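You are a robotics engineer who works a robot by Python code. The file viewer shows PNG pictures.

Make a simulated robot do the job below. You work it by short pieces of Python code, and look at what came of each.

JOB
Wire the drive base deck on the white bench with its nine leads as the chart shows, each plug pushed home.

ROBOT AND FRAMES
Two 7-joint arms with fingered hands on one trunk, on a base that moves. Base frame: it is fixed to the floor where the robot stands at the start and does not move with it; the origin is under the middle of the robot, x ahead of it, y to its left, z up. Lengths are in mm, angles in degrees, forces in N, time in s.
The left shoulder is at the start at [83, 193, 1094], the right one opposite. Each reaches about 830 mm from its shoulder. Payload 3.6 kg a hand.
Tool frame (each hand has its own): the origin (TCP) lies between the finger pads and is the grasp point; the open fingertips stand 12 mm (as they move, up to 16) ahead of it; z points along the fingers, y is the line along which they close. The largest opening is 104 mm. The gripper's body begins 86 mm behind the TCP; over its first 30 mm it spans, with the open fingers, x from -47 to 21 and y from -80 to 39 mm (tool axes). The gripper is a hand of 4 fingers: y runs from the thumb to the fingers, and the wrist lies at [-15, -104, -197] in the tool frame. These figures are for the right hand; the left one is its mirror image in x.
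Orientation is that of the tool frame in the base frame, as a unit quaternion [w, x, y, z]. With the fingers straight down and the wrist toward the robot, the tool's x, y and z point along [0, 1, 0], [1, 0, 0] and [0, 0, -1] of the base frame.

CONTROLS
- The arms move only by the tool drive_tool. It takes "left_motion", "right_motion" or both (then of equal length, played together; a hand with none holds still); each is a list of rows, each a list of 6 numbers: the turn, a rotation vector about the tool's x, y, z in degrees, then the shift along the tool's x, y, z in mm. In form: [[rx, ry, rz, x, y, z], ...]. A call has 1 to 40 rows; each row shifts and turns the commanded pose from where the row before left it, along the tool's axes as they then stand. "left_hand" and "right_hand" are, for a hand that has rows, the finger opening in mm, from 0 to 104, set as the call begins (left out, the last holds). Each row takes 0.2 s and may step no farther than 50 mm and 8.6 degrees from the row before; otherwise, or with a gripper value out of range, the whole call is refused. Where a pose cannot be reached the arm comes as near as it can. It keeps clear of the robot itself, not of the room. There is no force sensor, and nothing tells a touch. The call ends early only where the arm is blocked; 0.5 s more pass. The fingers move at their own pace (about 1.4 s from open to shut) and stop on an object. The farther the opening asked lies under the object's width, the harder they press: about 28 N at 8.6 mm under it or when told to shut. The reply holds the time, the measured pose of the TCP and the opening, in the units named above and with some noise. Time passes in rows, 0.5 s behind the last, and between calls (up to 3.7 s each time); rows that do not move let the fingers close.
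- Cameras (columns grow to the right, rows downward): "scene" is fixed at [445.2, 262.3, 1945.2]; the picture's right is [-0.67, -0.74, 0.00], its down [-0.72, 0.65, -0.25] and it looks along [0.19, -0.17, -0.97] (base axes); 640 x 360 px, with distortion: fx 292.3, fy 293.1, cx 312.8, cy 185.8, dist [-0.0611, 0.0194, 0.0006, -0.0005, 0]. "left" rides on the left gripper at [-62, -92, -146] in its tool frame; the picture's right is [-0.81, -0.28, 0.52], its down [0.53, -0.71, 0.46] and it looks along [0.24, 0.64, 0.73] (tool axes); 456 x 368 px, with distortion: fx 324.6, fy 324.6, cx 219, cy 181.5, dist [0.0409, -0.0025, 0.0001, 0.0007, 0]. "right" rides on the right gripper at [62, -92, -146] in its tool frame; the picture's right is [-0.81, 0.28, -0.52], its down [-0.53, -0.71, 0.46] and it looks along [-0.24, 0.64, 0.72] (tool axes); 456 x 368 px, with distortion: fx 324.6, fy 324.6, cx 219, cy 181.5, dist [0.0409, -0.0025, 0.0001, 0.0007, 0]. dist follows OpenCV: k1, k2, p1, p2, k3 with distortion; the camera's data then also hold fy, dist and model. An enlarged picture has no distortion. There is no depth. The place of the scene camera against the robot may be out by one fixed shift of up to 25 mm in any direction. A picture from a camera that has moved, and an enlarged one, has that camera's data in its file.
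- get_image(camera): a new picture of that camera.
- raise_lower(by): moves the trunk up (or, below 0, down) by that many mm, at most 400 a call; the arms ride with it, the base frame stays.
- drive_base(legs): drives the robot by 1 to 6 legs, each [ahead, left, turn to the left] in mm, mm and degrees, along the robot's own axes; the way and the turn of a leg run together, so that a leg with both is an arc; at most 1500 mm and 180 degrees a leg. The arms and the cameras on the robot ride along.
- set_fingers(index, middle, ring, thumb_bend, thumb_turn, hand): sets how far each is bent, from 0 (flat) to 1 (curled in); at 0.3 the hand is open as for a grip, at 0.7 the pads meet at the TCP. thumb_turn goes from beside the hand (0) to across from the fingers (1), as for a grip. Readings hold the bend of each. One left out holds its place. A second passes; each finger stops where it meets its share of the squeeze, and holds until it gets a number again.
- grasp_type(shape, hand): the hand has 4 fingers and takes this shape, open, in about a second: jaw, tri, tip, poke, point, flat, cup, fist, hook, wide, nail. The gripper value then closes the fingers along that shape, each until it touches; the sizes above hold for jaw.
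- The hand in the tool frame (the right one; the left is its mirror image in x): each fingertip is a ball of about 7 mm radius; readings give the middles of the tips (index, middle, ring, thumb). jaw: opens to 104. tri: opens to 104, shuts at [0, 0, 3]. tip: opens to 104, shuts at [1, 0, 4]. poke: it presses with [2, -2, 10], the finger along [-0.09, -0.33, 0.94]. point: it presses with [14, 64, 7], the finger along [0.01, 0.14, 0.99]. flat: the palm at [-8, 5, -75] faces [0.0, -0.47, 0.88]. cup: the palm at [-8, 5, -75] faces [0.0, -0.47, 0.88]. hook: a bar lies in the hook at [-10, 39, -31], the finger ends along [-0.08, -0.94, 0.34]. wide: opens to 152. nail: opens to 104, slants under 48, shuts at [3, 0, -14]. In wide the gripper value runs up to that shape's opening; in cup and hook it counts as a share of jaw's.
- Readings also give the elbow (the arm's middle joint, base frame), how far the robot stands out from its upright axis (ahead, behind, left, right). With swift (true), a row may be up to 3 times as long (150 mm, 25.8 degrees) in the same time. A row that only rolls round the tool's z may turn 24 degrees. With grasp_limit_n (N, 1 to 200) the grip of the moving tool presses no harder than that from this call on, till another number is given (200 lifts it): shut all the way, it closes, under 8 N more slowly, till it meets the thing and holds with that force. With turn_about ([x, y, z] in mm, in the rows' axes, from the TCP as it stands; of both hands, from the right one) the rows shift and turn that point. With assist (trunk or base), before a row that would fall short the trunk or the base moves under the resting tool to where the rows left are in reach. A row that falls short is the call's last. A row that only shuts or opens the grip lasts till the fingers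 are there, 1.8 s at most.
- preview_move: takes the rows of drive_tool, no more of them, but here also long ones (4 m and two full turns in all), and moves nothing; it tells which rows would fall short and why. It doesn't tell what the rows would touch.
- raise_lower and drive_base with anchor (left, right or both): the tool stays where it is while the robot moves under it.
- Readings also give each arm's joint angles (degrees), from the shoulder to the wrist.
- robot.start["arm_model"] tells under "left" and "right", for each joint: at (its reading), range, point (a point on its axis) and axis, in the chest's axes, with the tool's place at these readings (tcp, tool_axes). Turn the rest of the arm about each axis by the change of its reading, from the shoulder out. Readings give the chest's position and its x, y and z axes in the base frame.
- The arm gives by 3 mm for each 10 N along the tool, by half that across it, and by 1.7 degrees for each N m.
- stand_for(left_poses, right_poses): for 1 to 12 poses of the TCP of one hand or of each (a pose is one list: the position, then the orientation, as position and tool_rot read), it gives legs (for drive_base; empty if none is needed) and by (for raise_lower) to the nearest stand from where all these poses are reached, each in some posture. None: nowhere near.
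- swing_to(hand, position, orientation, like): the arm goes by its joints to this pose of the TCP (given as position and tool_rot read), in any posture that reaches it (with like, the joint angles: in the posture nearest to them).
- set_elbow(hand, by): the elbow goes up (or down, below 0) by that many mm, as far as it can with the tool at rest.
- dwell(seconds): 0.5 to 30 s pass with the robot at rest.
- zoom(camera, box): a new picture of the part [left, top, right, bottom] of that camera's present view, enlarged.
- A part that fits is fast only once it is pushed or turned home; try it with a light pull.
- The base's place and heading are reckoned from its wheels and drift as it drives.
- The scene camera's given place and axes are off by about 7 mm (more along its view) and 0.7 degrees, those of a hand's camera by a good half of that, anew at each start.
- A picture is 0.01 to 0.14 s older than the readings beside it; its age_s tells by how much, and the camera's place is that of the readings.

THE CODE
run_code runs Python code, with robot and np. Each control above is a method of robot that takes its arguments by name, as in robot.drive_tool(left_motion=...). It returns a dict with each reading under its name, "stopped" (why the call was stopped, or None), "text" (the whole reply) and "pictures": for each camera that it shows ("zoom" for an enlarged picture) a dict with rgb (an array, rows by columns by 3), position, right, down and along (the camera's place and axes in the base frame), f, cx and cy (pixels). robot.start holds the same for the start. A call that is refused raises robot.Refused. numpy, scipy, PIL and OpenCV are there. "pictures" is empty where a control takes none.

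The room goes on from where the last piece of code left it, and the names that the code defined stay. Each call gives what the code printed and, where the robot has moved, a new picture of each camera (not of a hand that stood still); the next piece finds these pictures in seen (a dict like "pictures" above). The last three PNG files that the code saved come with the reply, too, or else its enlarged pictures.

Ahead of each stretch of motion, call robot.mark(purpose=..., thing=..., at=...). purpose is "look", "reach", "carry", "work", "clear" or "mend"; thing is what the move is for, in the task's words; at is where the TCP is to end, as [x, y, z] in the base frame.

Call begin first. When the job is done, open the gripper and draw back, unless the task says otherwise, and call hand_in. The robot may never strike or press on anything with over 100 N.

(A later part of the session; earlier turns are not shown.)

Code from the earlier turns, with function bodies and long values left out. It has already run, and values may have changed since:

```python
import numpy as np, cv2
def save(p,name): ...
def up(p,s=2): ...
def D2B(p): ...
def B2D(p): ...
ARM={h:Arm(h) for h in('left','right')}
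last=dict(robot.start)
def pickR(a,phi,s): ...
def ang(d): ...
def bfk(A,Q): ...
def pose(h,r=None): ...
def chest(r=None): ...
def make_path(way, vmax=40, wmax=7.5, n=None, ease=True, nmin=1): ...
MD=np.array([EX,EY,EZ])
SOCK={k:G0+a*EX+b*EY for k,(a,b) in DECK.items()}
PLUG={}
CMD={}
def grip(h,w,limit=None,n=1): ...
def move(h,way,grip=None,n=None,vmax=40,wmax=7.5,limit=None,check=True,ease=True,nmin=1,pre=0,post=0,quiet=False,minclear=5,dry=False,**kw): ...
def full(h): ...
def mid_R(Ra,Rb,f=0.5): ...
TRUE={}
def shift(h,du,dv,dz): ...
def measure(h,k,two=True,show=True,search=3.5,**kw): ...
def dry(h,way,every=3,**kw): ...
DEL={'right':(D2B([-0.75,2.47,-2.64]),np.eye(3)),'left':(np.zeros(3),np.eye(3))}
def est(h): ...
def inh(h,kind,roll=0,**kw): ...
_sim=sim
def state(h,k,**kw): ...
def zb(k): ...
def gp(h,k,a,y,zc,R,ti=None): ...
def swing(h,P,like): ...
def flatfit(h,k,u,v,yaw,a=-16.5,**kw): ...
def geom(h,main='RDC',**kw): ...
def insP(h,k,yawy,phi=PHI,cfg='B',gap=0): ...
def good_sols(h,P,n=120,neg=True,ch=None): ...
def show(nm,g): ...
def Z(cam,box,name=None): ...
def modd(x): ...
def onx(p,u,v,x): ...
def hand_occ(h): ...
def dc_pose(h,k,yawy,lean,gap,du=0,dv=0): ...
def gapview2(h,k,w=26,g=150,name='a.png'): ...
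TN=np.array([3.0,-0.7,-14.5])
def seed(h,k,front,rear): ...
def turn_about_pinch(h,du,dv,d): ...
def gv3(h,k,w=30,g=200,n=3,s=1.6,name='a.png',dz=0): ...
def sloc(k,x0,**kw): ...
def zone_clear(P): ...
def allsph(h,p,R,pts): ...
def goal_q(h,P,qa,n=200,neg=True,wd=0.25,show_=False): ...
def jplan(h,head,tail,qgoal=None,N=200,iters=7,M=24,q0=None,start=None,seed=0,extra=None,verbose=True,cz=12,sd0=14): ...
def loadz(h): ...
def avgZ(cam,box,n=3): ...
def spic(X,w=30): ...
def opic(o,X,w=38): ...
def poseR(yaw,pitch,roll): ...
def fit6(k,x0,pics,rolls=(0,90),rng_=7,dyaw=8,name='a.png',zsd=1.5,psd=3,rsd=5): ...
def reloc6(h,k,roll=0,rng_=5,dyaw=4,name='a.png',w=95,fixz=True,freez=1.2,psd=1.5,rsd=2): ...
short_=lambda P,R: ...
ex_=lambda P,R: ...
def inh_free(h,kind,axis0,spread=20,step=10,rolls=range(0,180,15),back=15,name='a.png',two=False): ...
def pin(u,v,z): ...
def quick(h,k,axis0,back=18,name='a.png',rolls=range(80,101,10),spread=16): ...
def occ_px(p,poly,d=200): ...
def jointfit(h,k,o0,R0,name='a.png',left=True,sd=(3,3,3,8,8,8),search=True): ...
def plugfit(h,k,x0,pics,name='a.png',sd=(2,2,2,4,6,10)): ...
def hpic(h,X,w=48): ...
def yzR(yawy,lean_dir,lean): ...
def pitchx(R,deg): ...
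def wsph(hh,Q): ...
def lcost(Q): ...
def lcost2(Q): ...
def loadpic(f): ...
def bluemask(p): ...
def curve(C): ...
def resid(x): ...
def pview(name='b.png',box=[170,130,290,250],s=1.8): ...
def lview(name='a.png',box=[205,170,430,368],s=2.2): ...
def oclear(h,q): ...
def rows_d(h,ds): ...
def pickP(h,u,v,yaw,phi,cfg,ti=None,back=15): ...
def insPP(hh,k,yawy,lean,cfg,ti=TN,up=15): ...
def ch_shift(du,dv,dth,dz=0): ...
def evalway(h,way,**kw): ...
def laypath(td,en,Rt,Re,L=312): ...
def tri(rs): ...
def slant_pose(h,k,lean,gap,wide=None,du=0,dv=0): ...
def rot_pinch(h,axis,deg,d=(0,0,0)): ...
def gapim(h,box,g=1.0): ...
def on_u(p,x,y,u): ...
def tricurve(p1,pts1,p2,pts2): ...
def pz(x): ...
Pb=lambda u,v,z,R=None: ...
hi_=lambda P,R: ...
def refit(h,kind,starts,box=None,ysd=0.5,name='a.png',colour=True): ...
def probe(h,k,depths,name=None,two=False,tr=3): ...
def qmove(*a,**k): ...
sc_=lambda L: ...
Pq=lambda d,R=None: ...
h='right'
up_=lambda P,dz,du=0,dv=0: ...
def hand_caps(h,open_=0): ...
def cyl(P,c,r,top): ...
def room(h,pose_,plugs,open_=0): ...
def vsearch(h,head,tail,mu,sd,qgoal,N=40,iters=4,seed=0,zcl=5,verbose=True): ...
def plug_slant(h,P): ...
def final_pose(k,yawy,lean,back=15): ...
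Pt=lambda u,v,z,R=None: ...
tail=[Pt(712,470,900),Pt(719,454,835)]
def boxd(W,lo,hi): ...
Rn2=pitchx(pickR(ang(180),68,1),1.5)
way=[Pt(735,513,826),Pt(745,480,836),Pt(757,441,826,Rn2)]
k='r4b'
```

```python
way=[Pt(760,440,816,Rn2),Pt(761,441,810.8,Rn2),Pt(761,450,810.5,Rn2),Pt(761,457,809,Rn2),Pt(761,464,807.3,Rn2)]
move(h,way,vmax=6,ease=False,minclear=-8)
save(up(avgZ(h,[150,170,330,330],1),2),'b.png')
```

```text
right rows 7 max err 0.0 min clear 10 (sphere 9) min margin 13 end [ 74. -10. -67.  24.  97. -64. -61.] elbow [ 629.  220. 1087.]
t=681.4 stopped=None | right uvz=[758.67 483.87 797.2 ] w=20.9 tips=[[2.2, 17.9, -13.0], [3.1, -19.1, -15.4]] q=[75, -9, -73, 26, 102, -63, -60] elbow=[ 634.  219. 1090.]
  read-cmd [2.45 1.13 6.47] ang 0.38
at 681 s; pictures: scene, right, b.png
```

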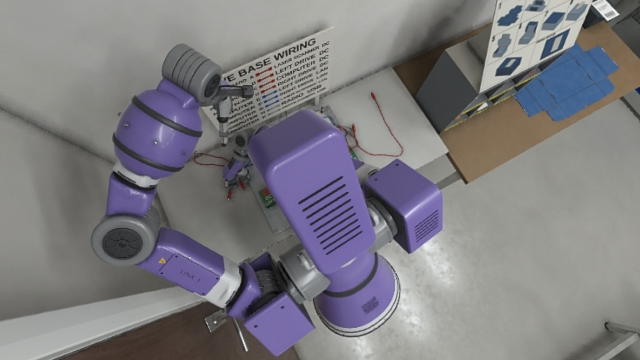

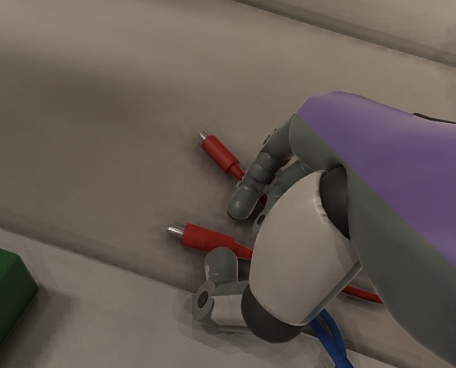

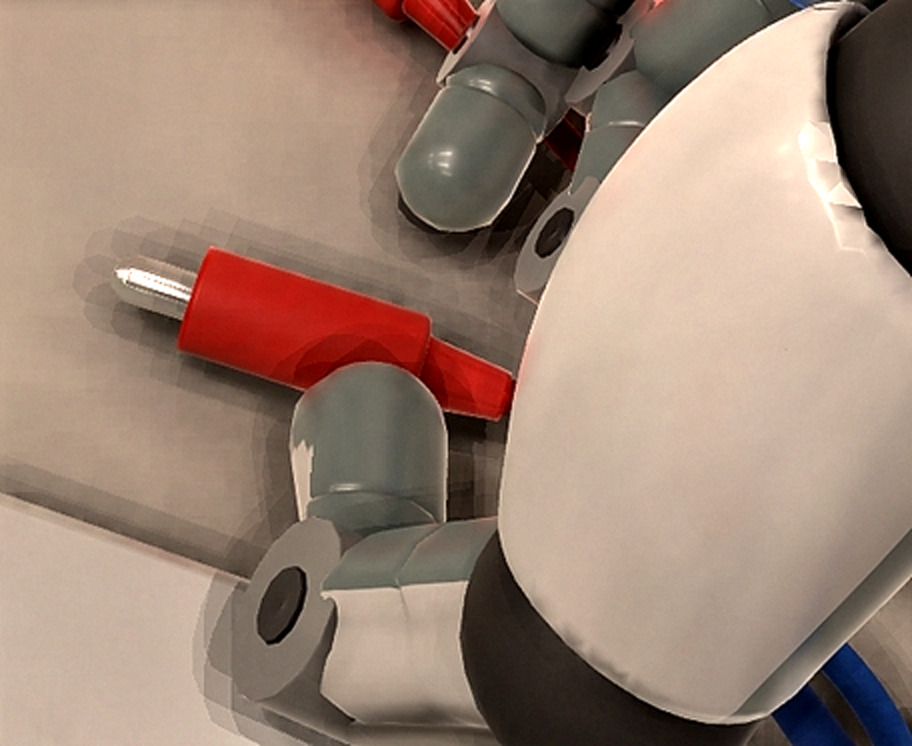

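```python
t,R=pose(h); DEL0=DEL[h]
DEL[h]=(t+D2B([1.3,0,1.2])-CMD[h][0],R@CMD[h][1].T)
seed(h,k,(150+197/912*180,170+298/912*180),(150+425/912*180,170+362/912*180))
x=reloc6(h,k,0,fixz=False,psd=2,w=110,rng_=6,dyaw=8)
Pc,rc,nc=hand_caps(h); t,R=est(h); W=(Pc@R.T+t)@MD.T
for i in range(13): j=np.where(nc==i)[0]; j=j[np.argmin(W[j,2]-rc[j])]; print(i,W[j].round(1),round(W[j,2]-rc[j],1))
DEL[h]=DEL0; lview('b.png',box=[240,210,380,330])
```

```text
seed [739.92 480.66 806.18 183.61]
r4b [738.44 476.49 806.93 180.76   0.55  -0.92] dz 0.76 +- 0.42 score 0.74 0.85 tips(a,left,up) [-24.83 -24.72  10.6  -24.03  12.31  12.6 ]
0 [762.9 501.5 811.6] 804.0
1 [766.8 515.4 821. ] 812.0
2 [771.5 523.1 843. ] 833.0
3 [762.6 464.5 813.6] 805.6
4 [764.8 440.4 819.2] 808.7
5 [764.8 440.4 819.2] 808.2
6 [784.1 437.7 859. ] 840.0
7 [782.8 498.2 828.3] 820.3
8 [782.8 498.2 828.3] 819.3
9 [788.9 518.9 843.5] 833.5
10 [801.5 495.  829.4] 821.4
11 [801.5 495.  829.4] 820.4
12 [808.8 514.7 841.9] 831.9
at 681 s; pictures: a.png, b.png
```

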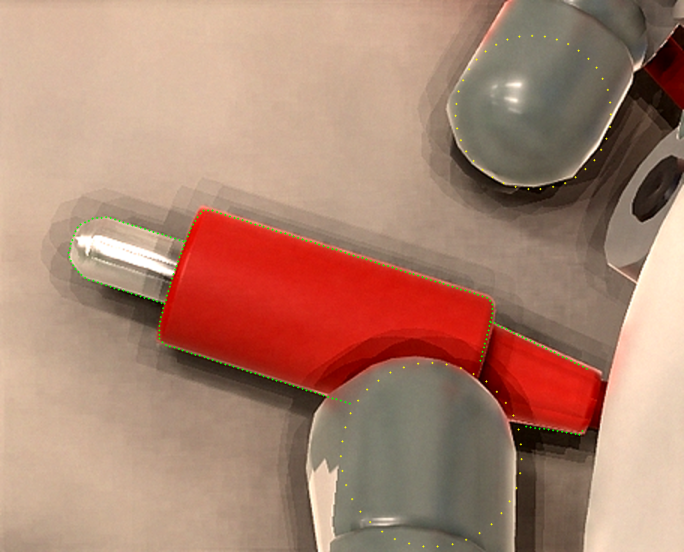

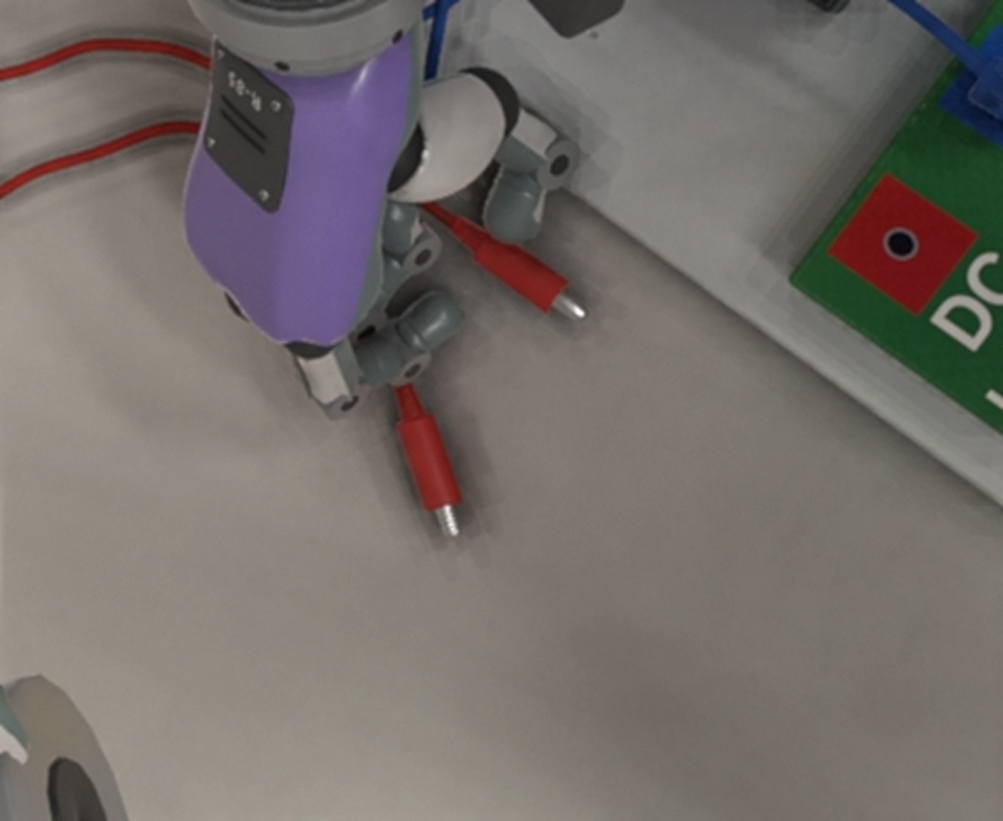

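```python
Rn2=pitchx(pickR(ang(180),68,1),0.5); P=gp(h,k,-16,0.5,6.6,Rn2,ti=TN)
move(h,[shift(h,0,-1,6.5),up_(P,6.5),P],vmax=4,ease=False,minclear=-8,grip=16,post=1)
t,R=pose(h); DEL0=DEL[h]; DEL[h]=(t+D2B([1.3,0,1.2])-CMD[h][0],R@CMD[h][1].T)
x=reloc6(h,k,0,fixz=False,psd=2,w=110,rng_=4,dyaw=6); DEL[h]=DEL0
```

```text
right rows 5 max err 0.0 min clear 12 (sphere 8) min margin 16 end [ 74.  -6. -76.  31. 103. -62. -57.] elbow [ 635.  201. 1083.]
t=683.0 stopped=None | right uvz=[752.83 478.04 795.9 ] w=16.8 tips=[[3.0, 16.3, -14.2], [3.3, -15.0, -15.7]] q=[76, -5, -78, 32, 105, -61, -56] elbow=[ 638.  198. 1086.]
  read-cmd [1.74 0.46 6.12] ang 0.28
r4b [734.09 476.48 807.83 180.94   0.6   -0.2 ] dz 1.66 +- 0.36 score 0.56 0.89 tips(a,left,up) [-22.99 -17.42   9.58 -22.46  13.88  11.  ]
at 683 s; pictures: scene, right, a.png
```

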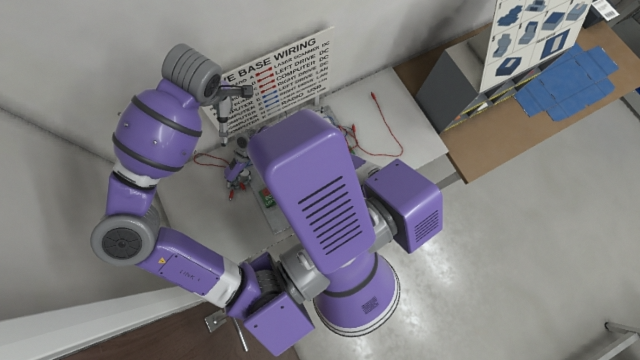

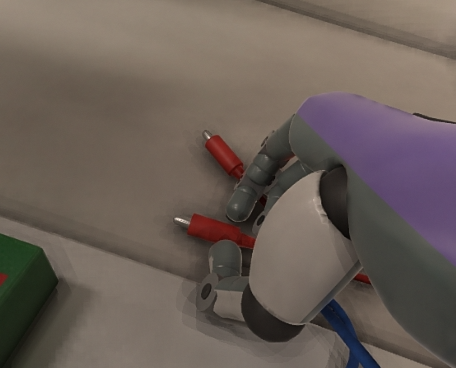

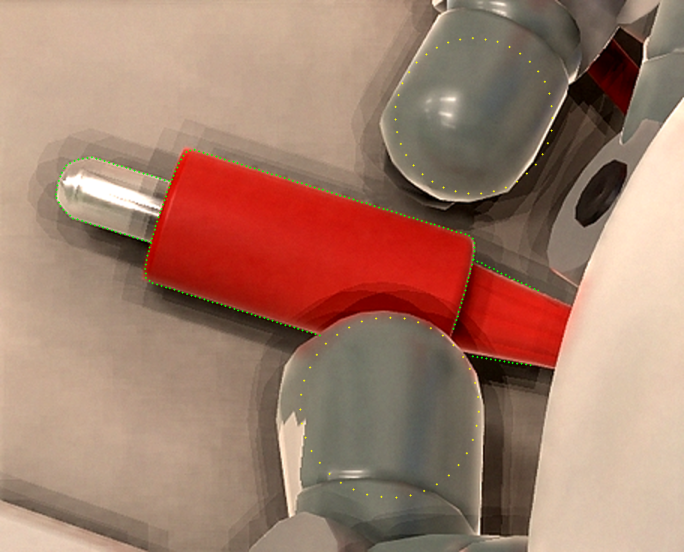

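```python
DEL[h]=(D2B([1.8,0.8,2.7]),DEL[h][1]); PLUG[k][1]-=0.8
Rn2=pitchx(pickR(ang(181),74,1),-2.5); P=gp(h,k,-16,0.3,7.3,Rn2,ti=TN)
move(h,[shift(h,0,-2.0,6),up_(P,5),P],vmax=4,wmax=3,ease=False,minclear=-8,post=1)
t,R=pose(h); DEL0=DEL[h]; DEL[h]=(t+D2B([1.3,0,1.2])-CMD[h][0],R@CMD[h][1].T)
x=reloc6(h,k,0,fixz=False,psd=2,w=110,rng_=4,dyaw=6); DEL[h]=DEL0
```

```text
right rows 6 max err 0.0 min clear 15 (sphere 8) min margin 18 end [ 76.  -1. -84.  45.  99. -56. -48.] elbow [ 644.  175. 1085.]
t=684.6 stopped=None | right uvz=[747.65 476.51 794.6 ] w=17.0 tips=[[3.0, 16.3, -14.2], [2.4, -16.0, -15.1]] q=[76, 0, -83, 46, 98, -56, -47] elbow=[ 644.  171. 1087.]
  read-cmd [0.49 1.02 4.59] ang 0.30
r4b [734.04 476.15 807.53 181.51  -0.29  -0.17] dz 1.36 +- 0.43 score 0.83 0.89 tips(a,left,up) [-15.92 -16.94   7.93 -16.67  15.29  10.17]
at 685 s; pictures: scene, right, a.png
```

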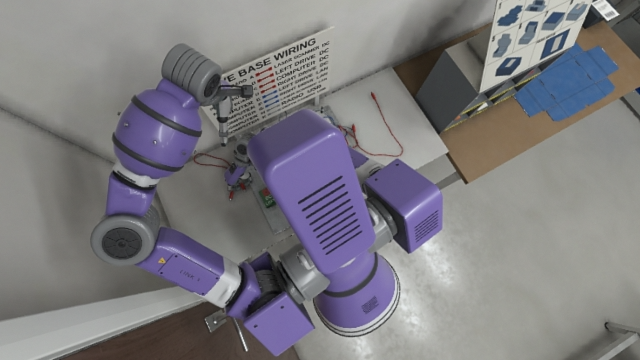

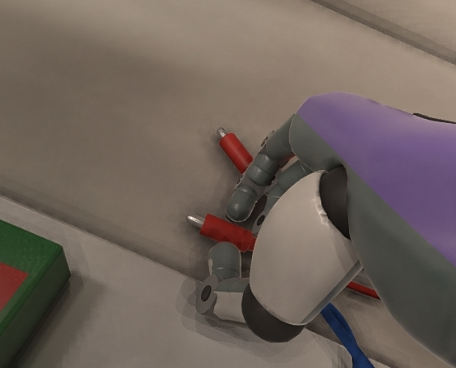

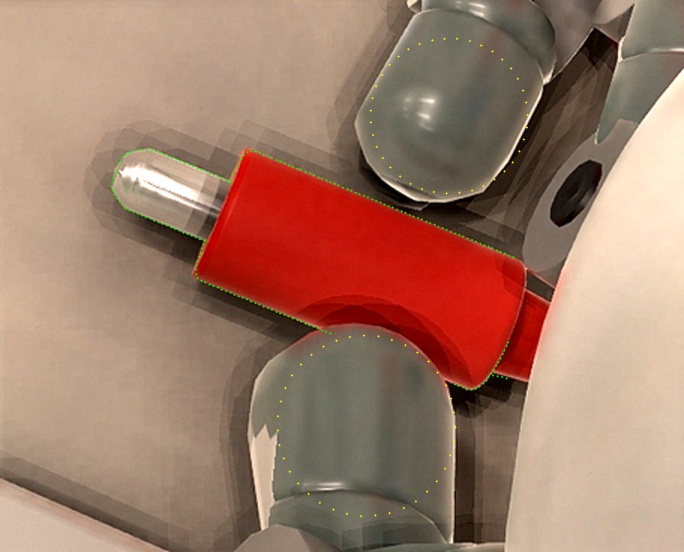

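```python
grip(h,0,limit=6); PHIn=74
robot.mark(purpose='carry',thing='red DC lead plug for LEFT DRIVE DC',at=shift(h,-10,5,35)[0].round().tolist())
move(h,[shift(h,0,0,16),shift(h,-10,5,35)],vmax=10,limit=10,minclear=-5)
x=inh(h,'dc',phi=PHIn,back=16,rots=[(0,b,c) for b in range(-10,21,5) for c in (-8,-4,0,4,8)],rng_=7)
```

```text
t=686.0 stopped=None | right uvz=[747.18 477.11 793.1 ] w=8.6 tips=[[3.7, 10.2, -14.4], [2.5, -11.5, -16.5]] q=[76, 0, -83, 46, 98, -56, -47] elbow=[ 644.  176. 1086.]
right rows 6 max err 0.0 min clear 24 (sphere 8) min margin 23 end [ 79.   3. -84.  56.  97. -56. -39.] elbow [ 655.  155. 1096.]
t=687.6 stopped=None | right uvz=[735.93 480.74 827.5 ] w=7.1 tips=[[3.2, 9.6, -14.3], [2.5, -11.5, -16.5]] q=[78, 4, -84, 57, 96, -56, -38] elbow=[ 657.  152. 1095.]
  read-cmd [-1.23  0.25  2.49] ang 0.30
inhand x [ 0.24 -0.23  4.4   0.    2.74 -2.55] inl 0.82 tip [26.52 -2.31 -5.3 ] centre-mid [-0.23  4.4 ] back 16.0
  tips in plug axes [-15.92  10.79  -3.44 -16.16 -10.35  -5.37]
at 688 s; pictures: scene, right, a.png
```

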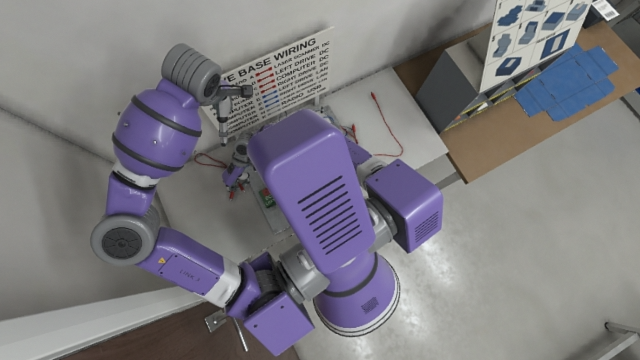

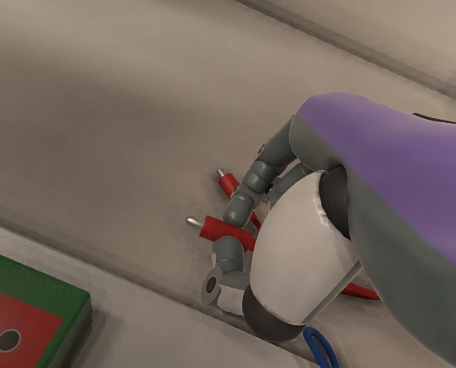

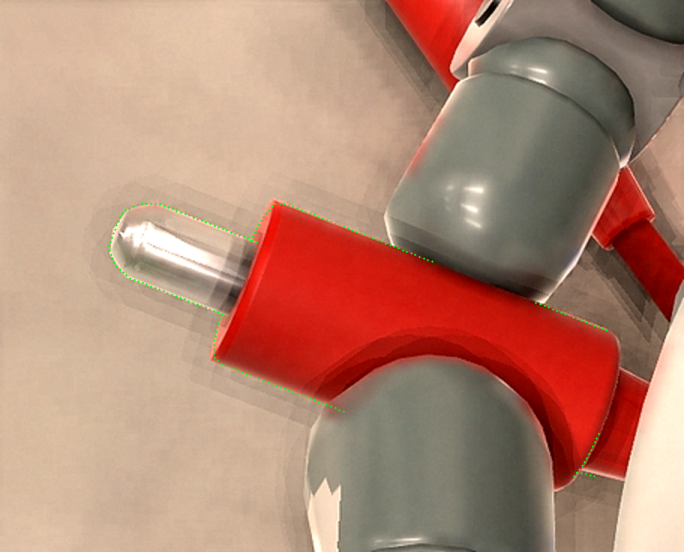

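```python
k='LDC'; YY=42; LN=58
tail=[dc_pose(h,k,YY,LN,70,0,12),dc_pose(h,k,YY,LN,45,0,3),dc_pose(h,k,YY,LN,24)]
g=good_sols(h,tail[-1]); print(g[0].round(),g[1])
way=[shift(h,-12,4,40),(D2B([700,455,915]),mid_R(CMD[h][1],tail[0][1],.5))]+tail; print(evalway(h,way))
way2=vsearch(h,[shift(h,-10,4,30)],tail,[[695,460,915,.5,-20,0,0]],[20,20,15,.15,15,12,12],g[0],N=30,iters=3,zcl=-20)
```

```text
[ 27.  -2. -70. 100. -59. -91.   7.] 21.15127207300487
{'n': 16, 'err': np.float64(0.0), 'clear': 58, 'marg': 1, 'q6': 52, 'oc': 117, 'cam': 0, 'dq': 15, 'end': array([ 100.,  -22., -137.,  100.,   36., -109.,   85.])}
cost 20.8 [[678.  451.9 917.7   0.5 -44.2 -18.8   0.2]] {'n': 21, 'err': np.float64(0.0), 'clear': 58, 'marg': 18, 'q6': 38, 'oc': 178, 'cam': 0, 'dq': 16, 'end': array([ 28.,  -2., -71., 100., -58., -91.,   7.])}
at 688 s; pictures: none, as the robot has not moved
```

```python
def armroom(h,way,plugs,vmax=40,wmax=7.5):
    poses=make_path([CMD[h]]+way,vmax,wmax); o=_sim(h,poses,np.array(last[h+'_joint angles'],float),verbose=False); Q=np.array([x[0] for x in o]); p,R,pts,ax=bfk(ARM[h],Q); ch=chest(); S,rad=allsph(h,p,R,pts); W=(S@ch[1].T+ch[0])@MD.T; out={}
    for s in plugs:
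        c=B2D(SOCK[s])[:2]; d=np.array([cyl(w,c,8,877)-rad for w in W]); d2=np.array([cyl(w,c,12,925)-rad for w in W]); out[s]=(round(d.min()),round(d2.min()))
    return out
print(armroom(h,way2,['LLAN','SDC','A','D','E','SLAN'])); dry(h,way2,every=2)
```

```text
{'LLAN': (12, 8), 'SDC': (86, 78), 'A': (64, 24), 'D': (63, 18), 'E': (109, 69), 'SLAN': (113, 72)}
right rows 21 max err 0.0 min clear 58 (sphere 9) min margin 18 end [ 28.  -2. -71. 100. -58. -91.   7.] elbow [439. 155. 947.]
[731. 484. 845.] [ 80.   5. -84.  62.  95. -57. -34.] 0.0 66 [ 659.  147. 1102.]
[715. 481. 875.] [ 82.  15. -88.  86.  80. -45. -15.] 0.0 90 [ 667.   94. 1113.]
[701. 474. 893.] [ 80.  22. -90. 104.  50. -40.   6.] 0.0 103 [ 658.   55. 1107.]
[689. 467. 905.] [ 70.  26. -87. 115.  21. -43.  17.] 0.0 110 [ 627.   28. 1070.]
[681. 459. 913.] [ 57.  29. -83. 121.  -6. -43.  21.] 0.0 103 [ 580.   10. 1029.]
[678. 452. 918.] [ 43.  29. -78. 121. -33. -38.  25.] 0.0 66 [524.   0. 995.]
[678. 444. 921.] [ 41.  22. -79. 122. -34. -59.  17.] 0.0 85 [514.  37. 977.]
[680. 433. 924.] [ 38.  13. -78. 120. -39. -76.  11.] 0.0 76 [499.  83. 962.]
[682. 420. 925.] [ 36.   4. -76. 114. -46. -89.   6.] 0.0 76 [481. 128. 955.]
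[685. 403. 926.] [ 32.  -4. -73. 106. -55. -97.   2.] 0.0 88 [459. 170. 954.]
[685. 390. 880.] [ 28.  -2. -71. 100. -58. -91.   7.] 0.0 58 [439. 155. 947.]
every row is in reach
at 688 s; pictures: scene
```

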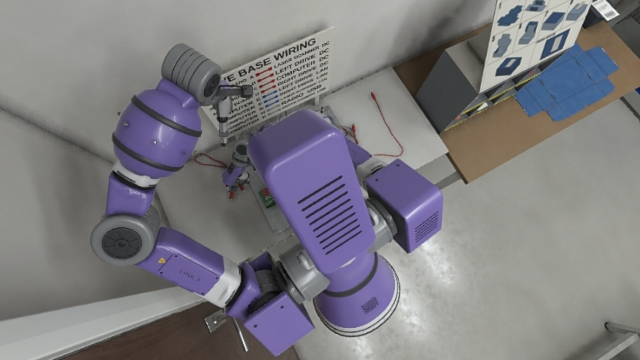

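```python
robot.mark(purpose='carry',thing='red DC lead plug for LEFT DRIVE DC',at=tail[-1][0].round().tolist())
move(h,way2,vmax=40,wmax=7.5,post=1)
x=inh(h,'dc',phi=PHIn,back=16,rots=[(0,b,c) for b in range(-15,31,5) for c in (-8,-4,0,4,8)],rng_=7)
e=measure(h,k,two=False)
lview('b.png',box=[205,130,456,368],s=2)
```

```text
right rows 21 max err 0.0 min clear 58 (sphere 9) min margin 18 end [ 28.  -2. -71. 100. -58. -91.   7.] elbow [439. 155. 947.]
t=692.3 stopped=None | right uvz=[686.81 387.87 880.7 ] w=6.4 tips=[[3.8, 9.0, -13.6], [2.5, -11.5, -16.5]] q=[37, 1, -79, 100, -50, -99, 13] elbow=[480. 148. 957.]
  read-cmd [ 2.08 -1.89  0.57] ang 0.17
inhand x [ 0.82 -0.55  4.73 -0.   12.3  -3.23] inl 0.79 tip [27.89 -3.19 -8.65] centre-mid [-0.56  4.69] back 15.8
  tips in plug axes [-15.65  10.79  -3.52 -16.    -9.79  -6.08]
deck: true-cmd [ 2.08 -1.86  1.74] true-read [-0.    0.03  1.17] rot [-0.17  0.21 -0.04] [] sd [0.12 0.06 0.05] LDC:36/48,20/24 LLAN:36/48,6/32 CDC:41/48,24/24 E:14/48,5/32
  TIP rel LDC [-2.74 -0.72 23.49] front z 31.75 tilt u,v -18.8 19.2 yaw 42.6
inhand x [ 1.82 -0.64  4.46 -0.   12.35 -3.2 ] inl 0.82 tip [27.94 -3.21 -8.72] centre-mid [-0.59  4.64] back 15.9
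  TIP rel LDC [-2.81 -0.67 23.48] front z 31.74 tilt u,v -18.8 19.2 yaw 42.6
at 692 s; pictures: scene, right, a.png, b.png
```

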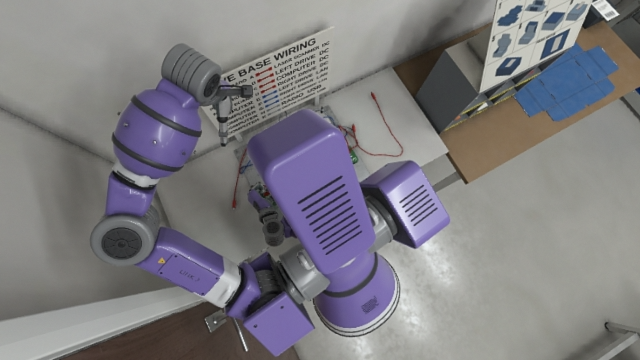

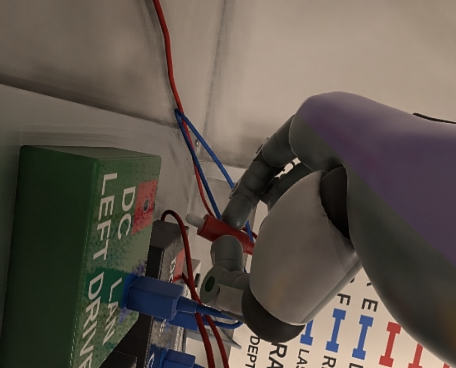

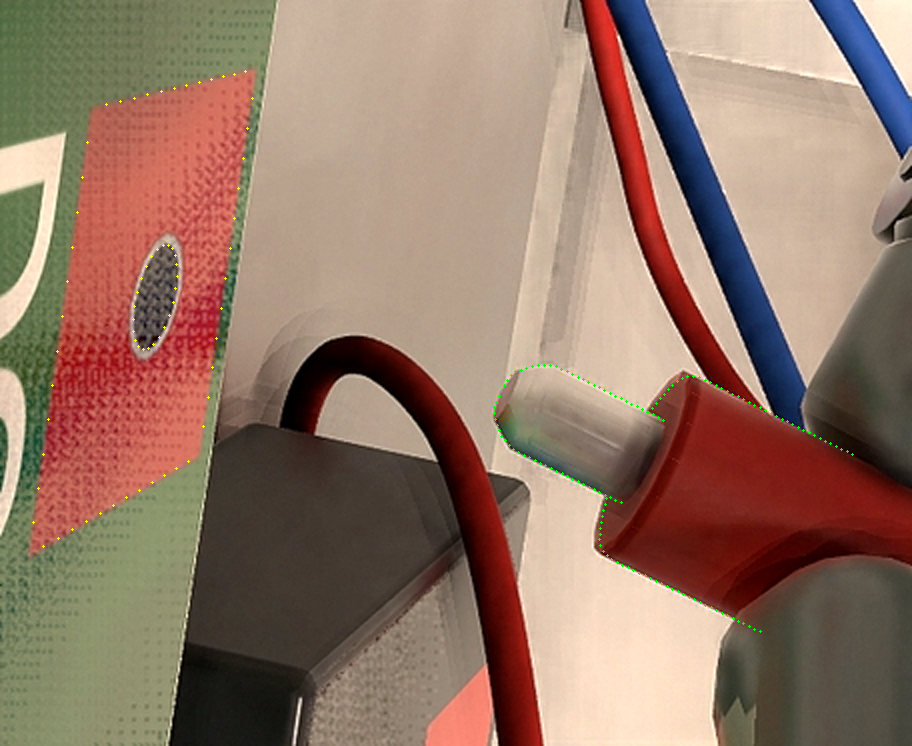

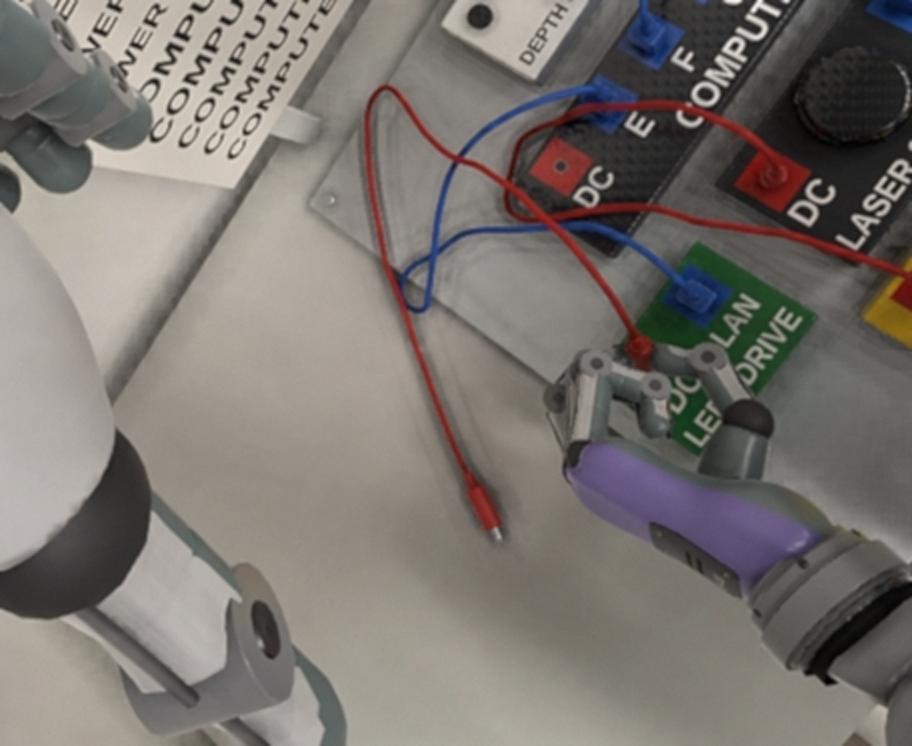

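```python
LN=64; YY=48
P=dc_pose(h,k,YY,LN,2.6,0.3,-0.3); print(evalway(h,[dc_pose(h,k,YY,LN,9),P,(P[0]+D2B([-7,6,-14]),P[1])],vmax=9))
robot.mark(purpose='work',thing='red DC lead plug into LEFT DRIVE DC',at=P[0].round().tolist())
move(h,[dc_pose(h,k,YY,LN,9),P],vmax=7,post=1)
e=measure(h,k,two=False)
```

```text
{'n': 6, 'err': np.float64(0.0), 'clear': 22, 'marg': 19, 'q6': 87, 'oc': 278, 'cam': 0, 'dq': 4, 'end': array([ 29.,   1., -77.,  93., -61., -87.,  13.])}
right rows 5 max err 0.0 min clear 34 (sphere 9) min margin 19 end [ 30.   2. -76.  96. -60. -88.  11.] elbow [453. 137. 949.]
t=693.6 stopped=None | right uvz=[687.95 391.88 862.4 ] w=6.4 tips=[[3.8, 9.0, -13.6], [2.5, -11.5, -16.5]] q=[37, 3, -83, 97, -53, -94, 15] elbow=[485. 134. 957.]
  read-cmd [ 0.38 -1.14  1.04] ang 0.19
deck: true-cmd [1.22 0.45 3.55] true-read [0.84 1.59 2.52] rot [-0.21  0.26  0.02] [] sd [0.19 0.08 0.04] LDC:38/48,13/24 LLAN:37/48,17/32 CDC:33/48,23/24 E:16/48,6/32
  TIP rel LDC [-0.55  2.05  4.44] front z 13.08 tilt u,v -16.3 14.5 yaw 48.6
inhand x [ 1.79 -0.53  4.61 -0.   12.45 -3.15] inl 0.8 tip [27.87 -3.09 -8.63] centre-mid [-0.49  4.78] back 15.8
  TIP rel LDC [-0.39  2.06  4.46] front z 13.10 tilt u,v -16.3 14.6 yaw 48.6
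at 694 s; pictures: scene, right, a.png
```

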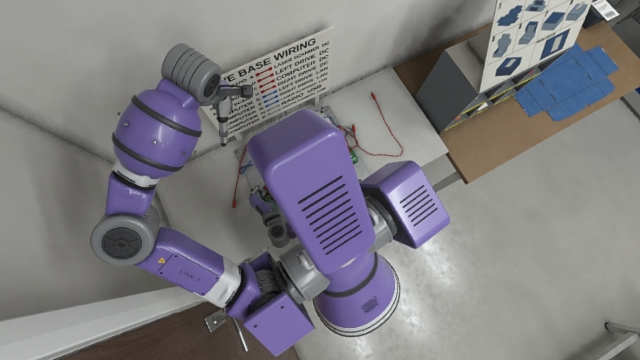

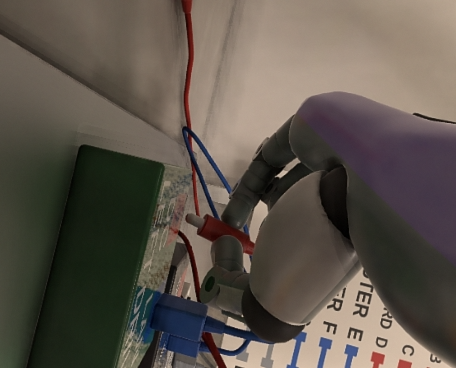

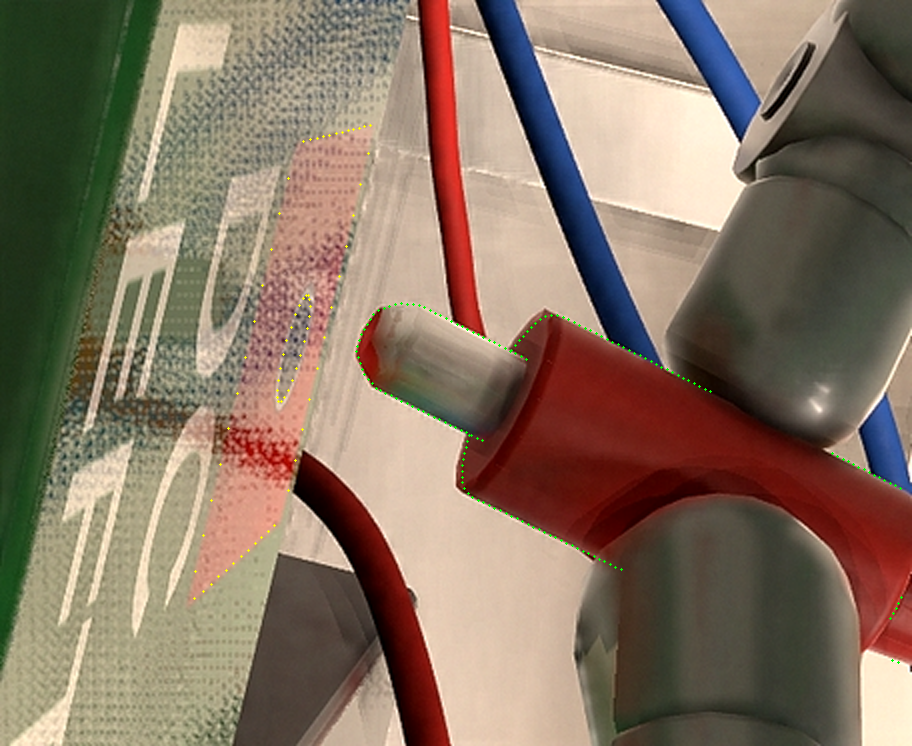

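```python
move(h,[shift(h,0.6,-2.3,-2.6),shift(h,-0.3,-1.5,-6.6)],vmax=2.2,ease=False,minclear=-5)
e=measure(h,k,two=False)
```

```text
right rows 4 max err 0.0 min clear 28 (sphere 9) min margin 23 end [ 32.   3. -78.  96. -58. -89.  13.] elbow [459. 135. 950.]
t=694.7 stopped=None | right uvz=[688.49 390.98 858.  ] w=6.4 tips=[[4.2, 9.2, -13.4], [2.5, -11.5, -16.5]] q=[37, 4, -83, 96, -54, -94, 16] elbow=[485. 131. 957.]
  read-cmd [ 1.22 -0.53  3.24] ang 0.14
deck: true-cmd [ 1.   -0.5   4.28] true-read [-0.22  0.04  1.04] rot [-0.15  0.22 -0.14] [] sd [0.25 0.09 0.04] LDC:40/45,1/13 LLAN:37/48,18/32 CDC:27/48,19/24 E:17/48,10/32
  TIP rel LDC [-0.88 -0.35 -1.41] front z 7.22 tilt u,v -16.3 14.7 yaw 48.5
inhand x [ 1.31 -0.16  4.87 -0.    6.45  1.62] inl 0.83 tip [27.27 -0.63 -5.87] centre-mid [-0.18  4.95] back 15.8
  TIP rel LDC [ 2.82 -0.33 -1.95] front z 6.98 tilt u,v -8.9 14.4 yaw 47.7
at 695 s; pictures: scene, right, a.png
```

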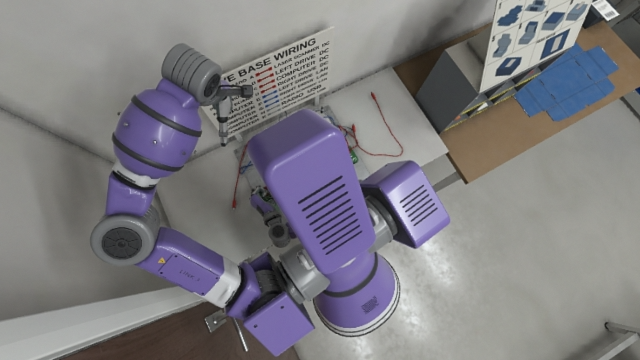

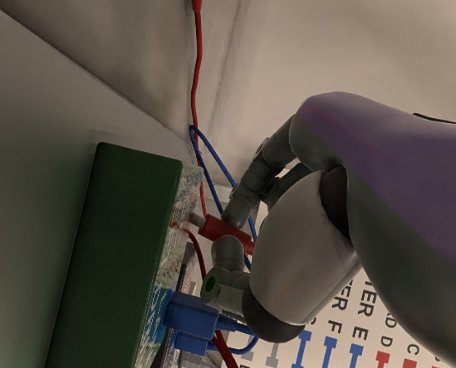

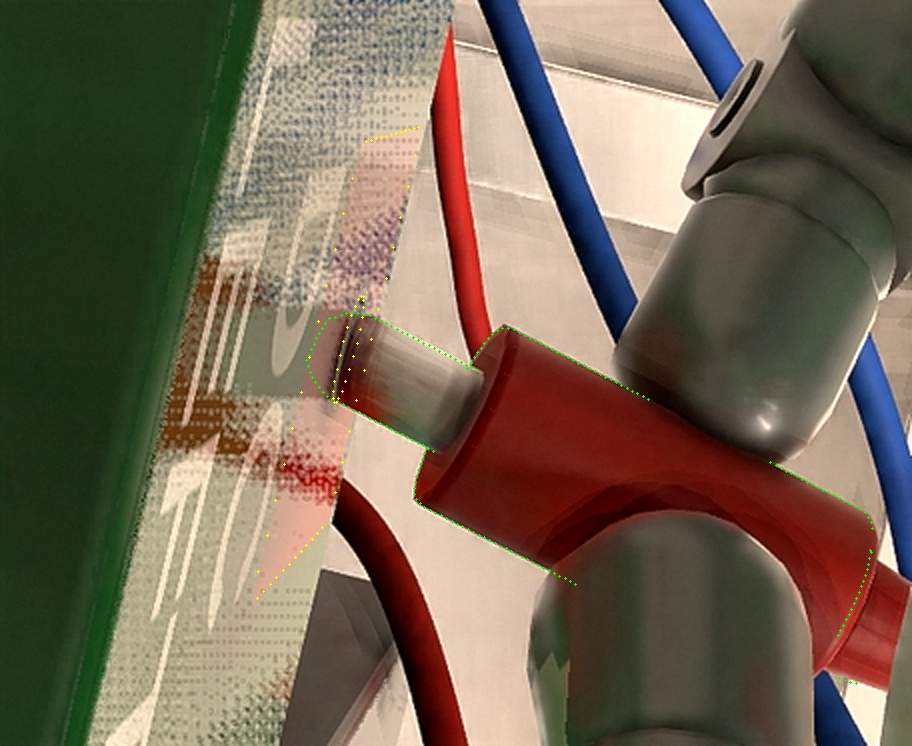

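```python
move(h,[shift(h,-1.3,1.9,-1.6),shift(h,-3.9,4.4,-3.0),shift(h,-6.3,6.5,-4.2)],vmax=2.0,ease=False,minclear=-5)
x=state(h,k,depths=(2,9),c0=(0,0,0),tr=9,yr=0,two=True)
t,R=TRUE[h]; print(B2D(t-CMD[h][0]))
```

```text
right rows 6 max err 0.0 min clear 25 (sphere 9) min margin 23 end [ 30.   1. -77.  94. -61. -87.  13.] elbow [447. 142. 947.]
t=696.2 stopped=None | right uvz=[681.08 398.17 853.3 ] w=5.9 tips=[[3.2, 8.8, -13.5], [1.6, -12.2, -15.3]] q=[36, 2, -84, 94, -54, -94, 16] elbow=[480. 141. 952.]
  read-cmd [0.11 0.15 2.74] ang 0.14
deck: true-cmd [1.35 0.69 4.43] true-read [1.25 0.54 1.69] rot [-0.14  0.26 -0.09] [] sd [0.36 0.16 0.04] LDC:37/45,5/19 LLAN:35/48,20/32 CDC:18/48,17/24 E:18/48,3/32
  TIP rel LDC [-3.15  7.34 -5.99] front z 2.94 tilt u,v -9.0 14.4 yaw 47.7
few sockets for the other camera []
in LDC: off -0.2 0.2 depth 3.67 (of 9.3) tilt 0.5 -2.3 yaw -0.0 inl 0.60 tips in plug axes [-14.17   5.36  -9.74 -14.72  -9.42   5.36]
[1.35 0.69 4.43]
at 696 s; pictures: scene, right, a.png
```

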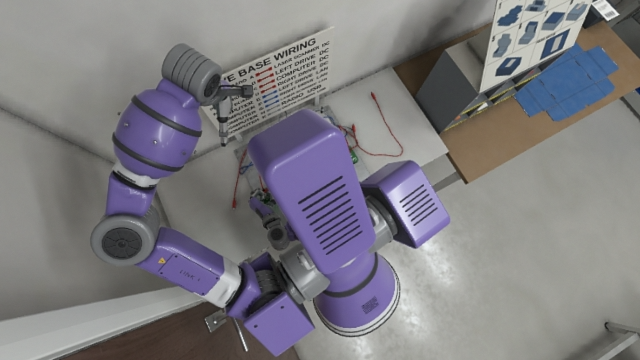

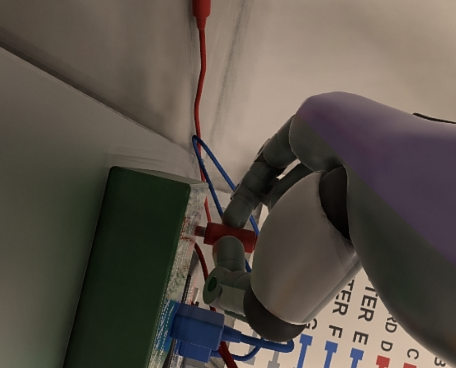

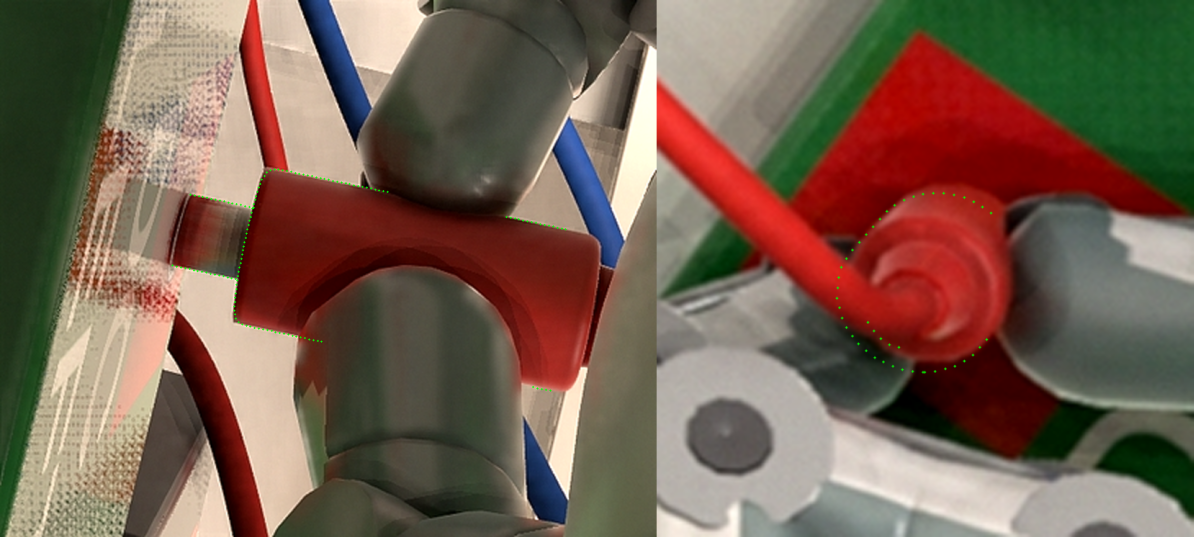

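```python
move(h,[shift(h,0,-0.7,-1.0)],vmax=1.5,ease=False,minclear=-5)
move(h,[shift(h,-0.8,-1.0,-5.5)],vmax=1.8,ease=False,minclear=-5,limit=200,pre=1)
x=state(h,k,depths=(4,9.8),c0=(0,0,0),tr=3,yr=0,two=False)
t,R=TRUE[h]; print(B2D(t-CMD[h][0]))
```

```text
right rows 1 max err 0.0 min clear 24 (sphere 9) min margin 23 end [ 35.   2. -82.  94. -56. -92.  16.] elbow [472. 140. 953.]
t=696.7 stopped=None | right uvz=[681.3  398.12 853.4 ] w=5.9 tips=[[3.2, 8.8, -13.5], [1.6, -12.2, -15.3]] q=[36, 2, -84, 94, -54, -94, 17] elbow=[480. 141. 955.]
  read-cmd [0.33 0.81 3.84] ang 0.16
right rows 4 max err 0.0 min clear 18 (sphere 9) min margin 23 end [ 31.   2. -79.  93. -59. -88.  15.] elbow [454. 140. 948.]
t=698.0 stopped=None | right uvz=[680.53 397.1  848.8 ] w=4.2 tips=[[3.2, 8.8, -13.5], [2.0, -10.8, -15.0]] q=[36, 2, -84, 94, -55, -93, 17] elbow=[479. 140. 956.]
  read-cmd [0.35 0.78 4.74] ang 0.16
deck: true-cmd [0.07 1.77 5.95] true-read [-0.28  0.99  1.22] rot [0.09 0.02 0.18] [] sd [0.94 0.55 0.09] LDC:24/42 LLAN:28/48,20/32 CDC:15/48,0/24 E:19/48,4/32
  TIP rel LDC [-2.26 -0.52 -8.64] front z 0.70 tilt u,v 0.6 -2.1 yaw 0.4
in LDC: off 0.0 0.4 depth 7.68 (of 9.3) tilt 0.4 0.8 yaw 0.0 inl 0.85 tips in plug axes [-12.75   2.87  -9.92 -13.56 -10.79   4.24]
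[0.07 1.77 5.95]
at 698 s; pictures: scene, right, a.png
```

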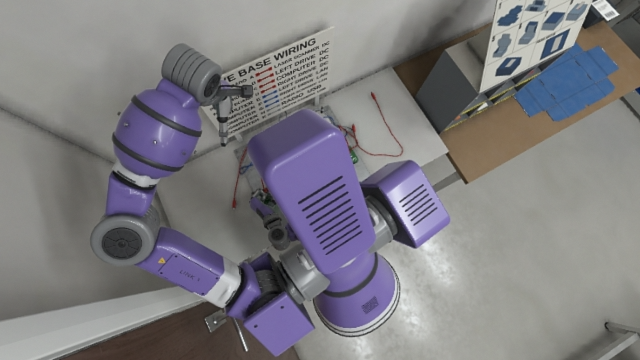

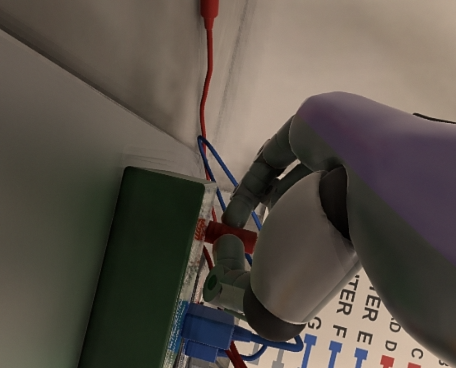

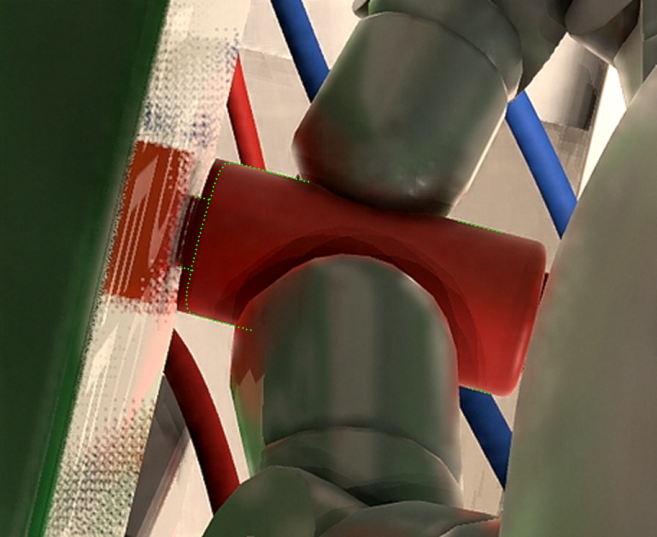

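```python
move(h,[shift(h,-0.3,-0.4,-4.2)],vmax=1.5,ease=False,minclear=-5)
g0=gapim(h,[180,208,230,256]); save(up({'rgb':g0},2),'a.png'); print(last['right_fingertips'])
```

```text
right rows 3 max err 0.0 min clear 14 (sphere 9) min margin 24 end [ 32.   2. -80.  92. -58. -89.  16.] elbow [459. 139. 949.]
t=698.9 stopped=None | right uvz=[680.37 395.31 847.5 ] w=4.2 tips=[[3.2, 8.8, -13.5], [2.0, -10.8, -15.0]] q=[36, 2, -84, 93, -55, -93, 18] elbow=[479. 140. 956.]
  read-cmd [ 0.49 -0.61  7.64] ang 0.34
[[3.2, 8.8, -13.5], [-8.7, -2.5, -59.2], [-24.8, -3.7, -66.4], [2.0, -10.8, -15.0]]
at 699 s; pictures: scene, a.png
```

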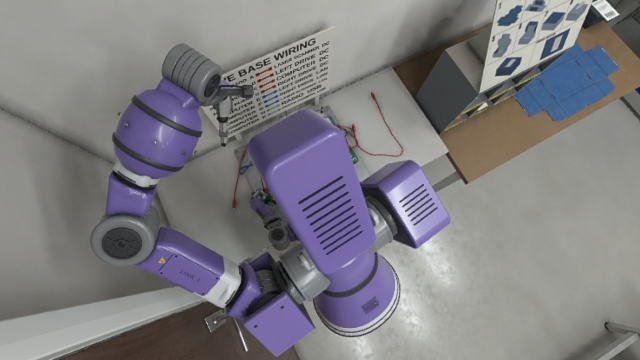

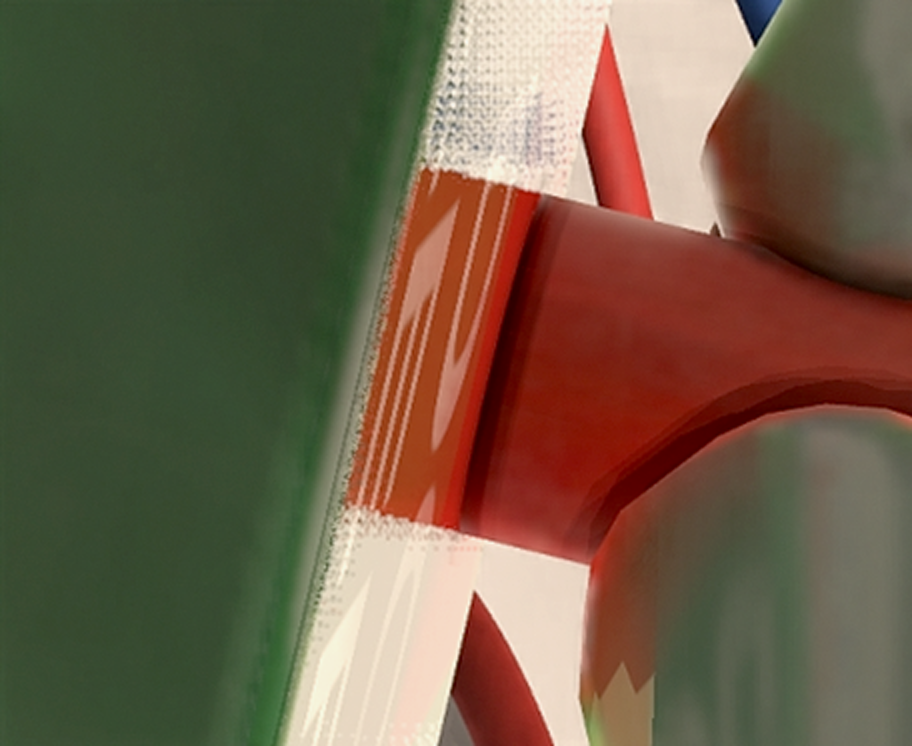

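```python
move(h,[shift(h,0.3,0.5,9.0)],vmax=3.2,ease=False,minclear=-5)
g1=gapim(h,[180,208,230,256]); save(np.hstack([g0,g1]),'a.png'); print(last['right_fingertips'])
```

```text
right rows 3 max err 0.0 min clear 17 (sphere 9) min margin 24 end [ 32.   2. -80.  94. -58. -90.  15.] elbow [460. 139. 950.]
t=699.7 stopped=None | right uvz=[681.19 396.55 848.6 ] w=3.1 tips=[[3.2, 8.8, -13.5], [3.5, -11.4, -14.9]] q=[36, 2, -84, 94, -55, -93, 17] elbow=[477. 140. 957.]
  read-cmd [ 1.01  0.13 -0.26] ang 0.12
[[3.2, 8.8, -13.5], [-8.7, -2.5, -59.2], [-24.8, -3.7, -66.4], [3.5, -11.4, -14.9]]
at 700 s; pictures: scene, a.png
```

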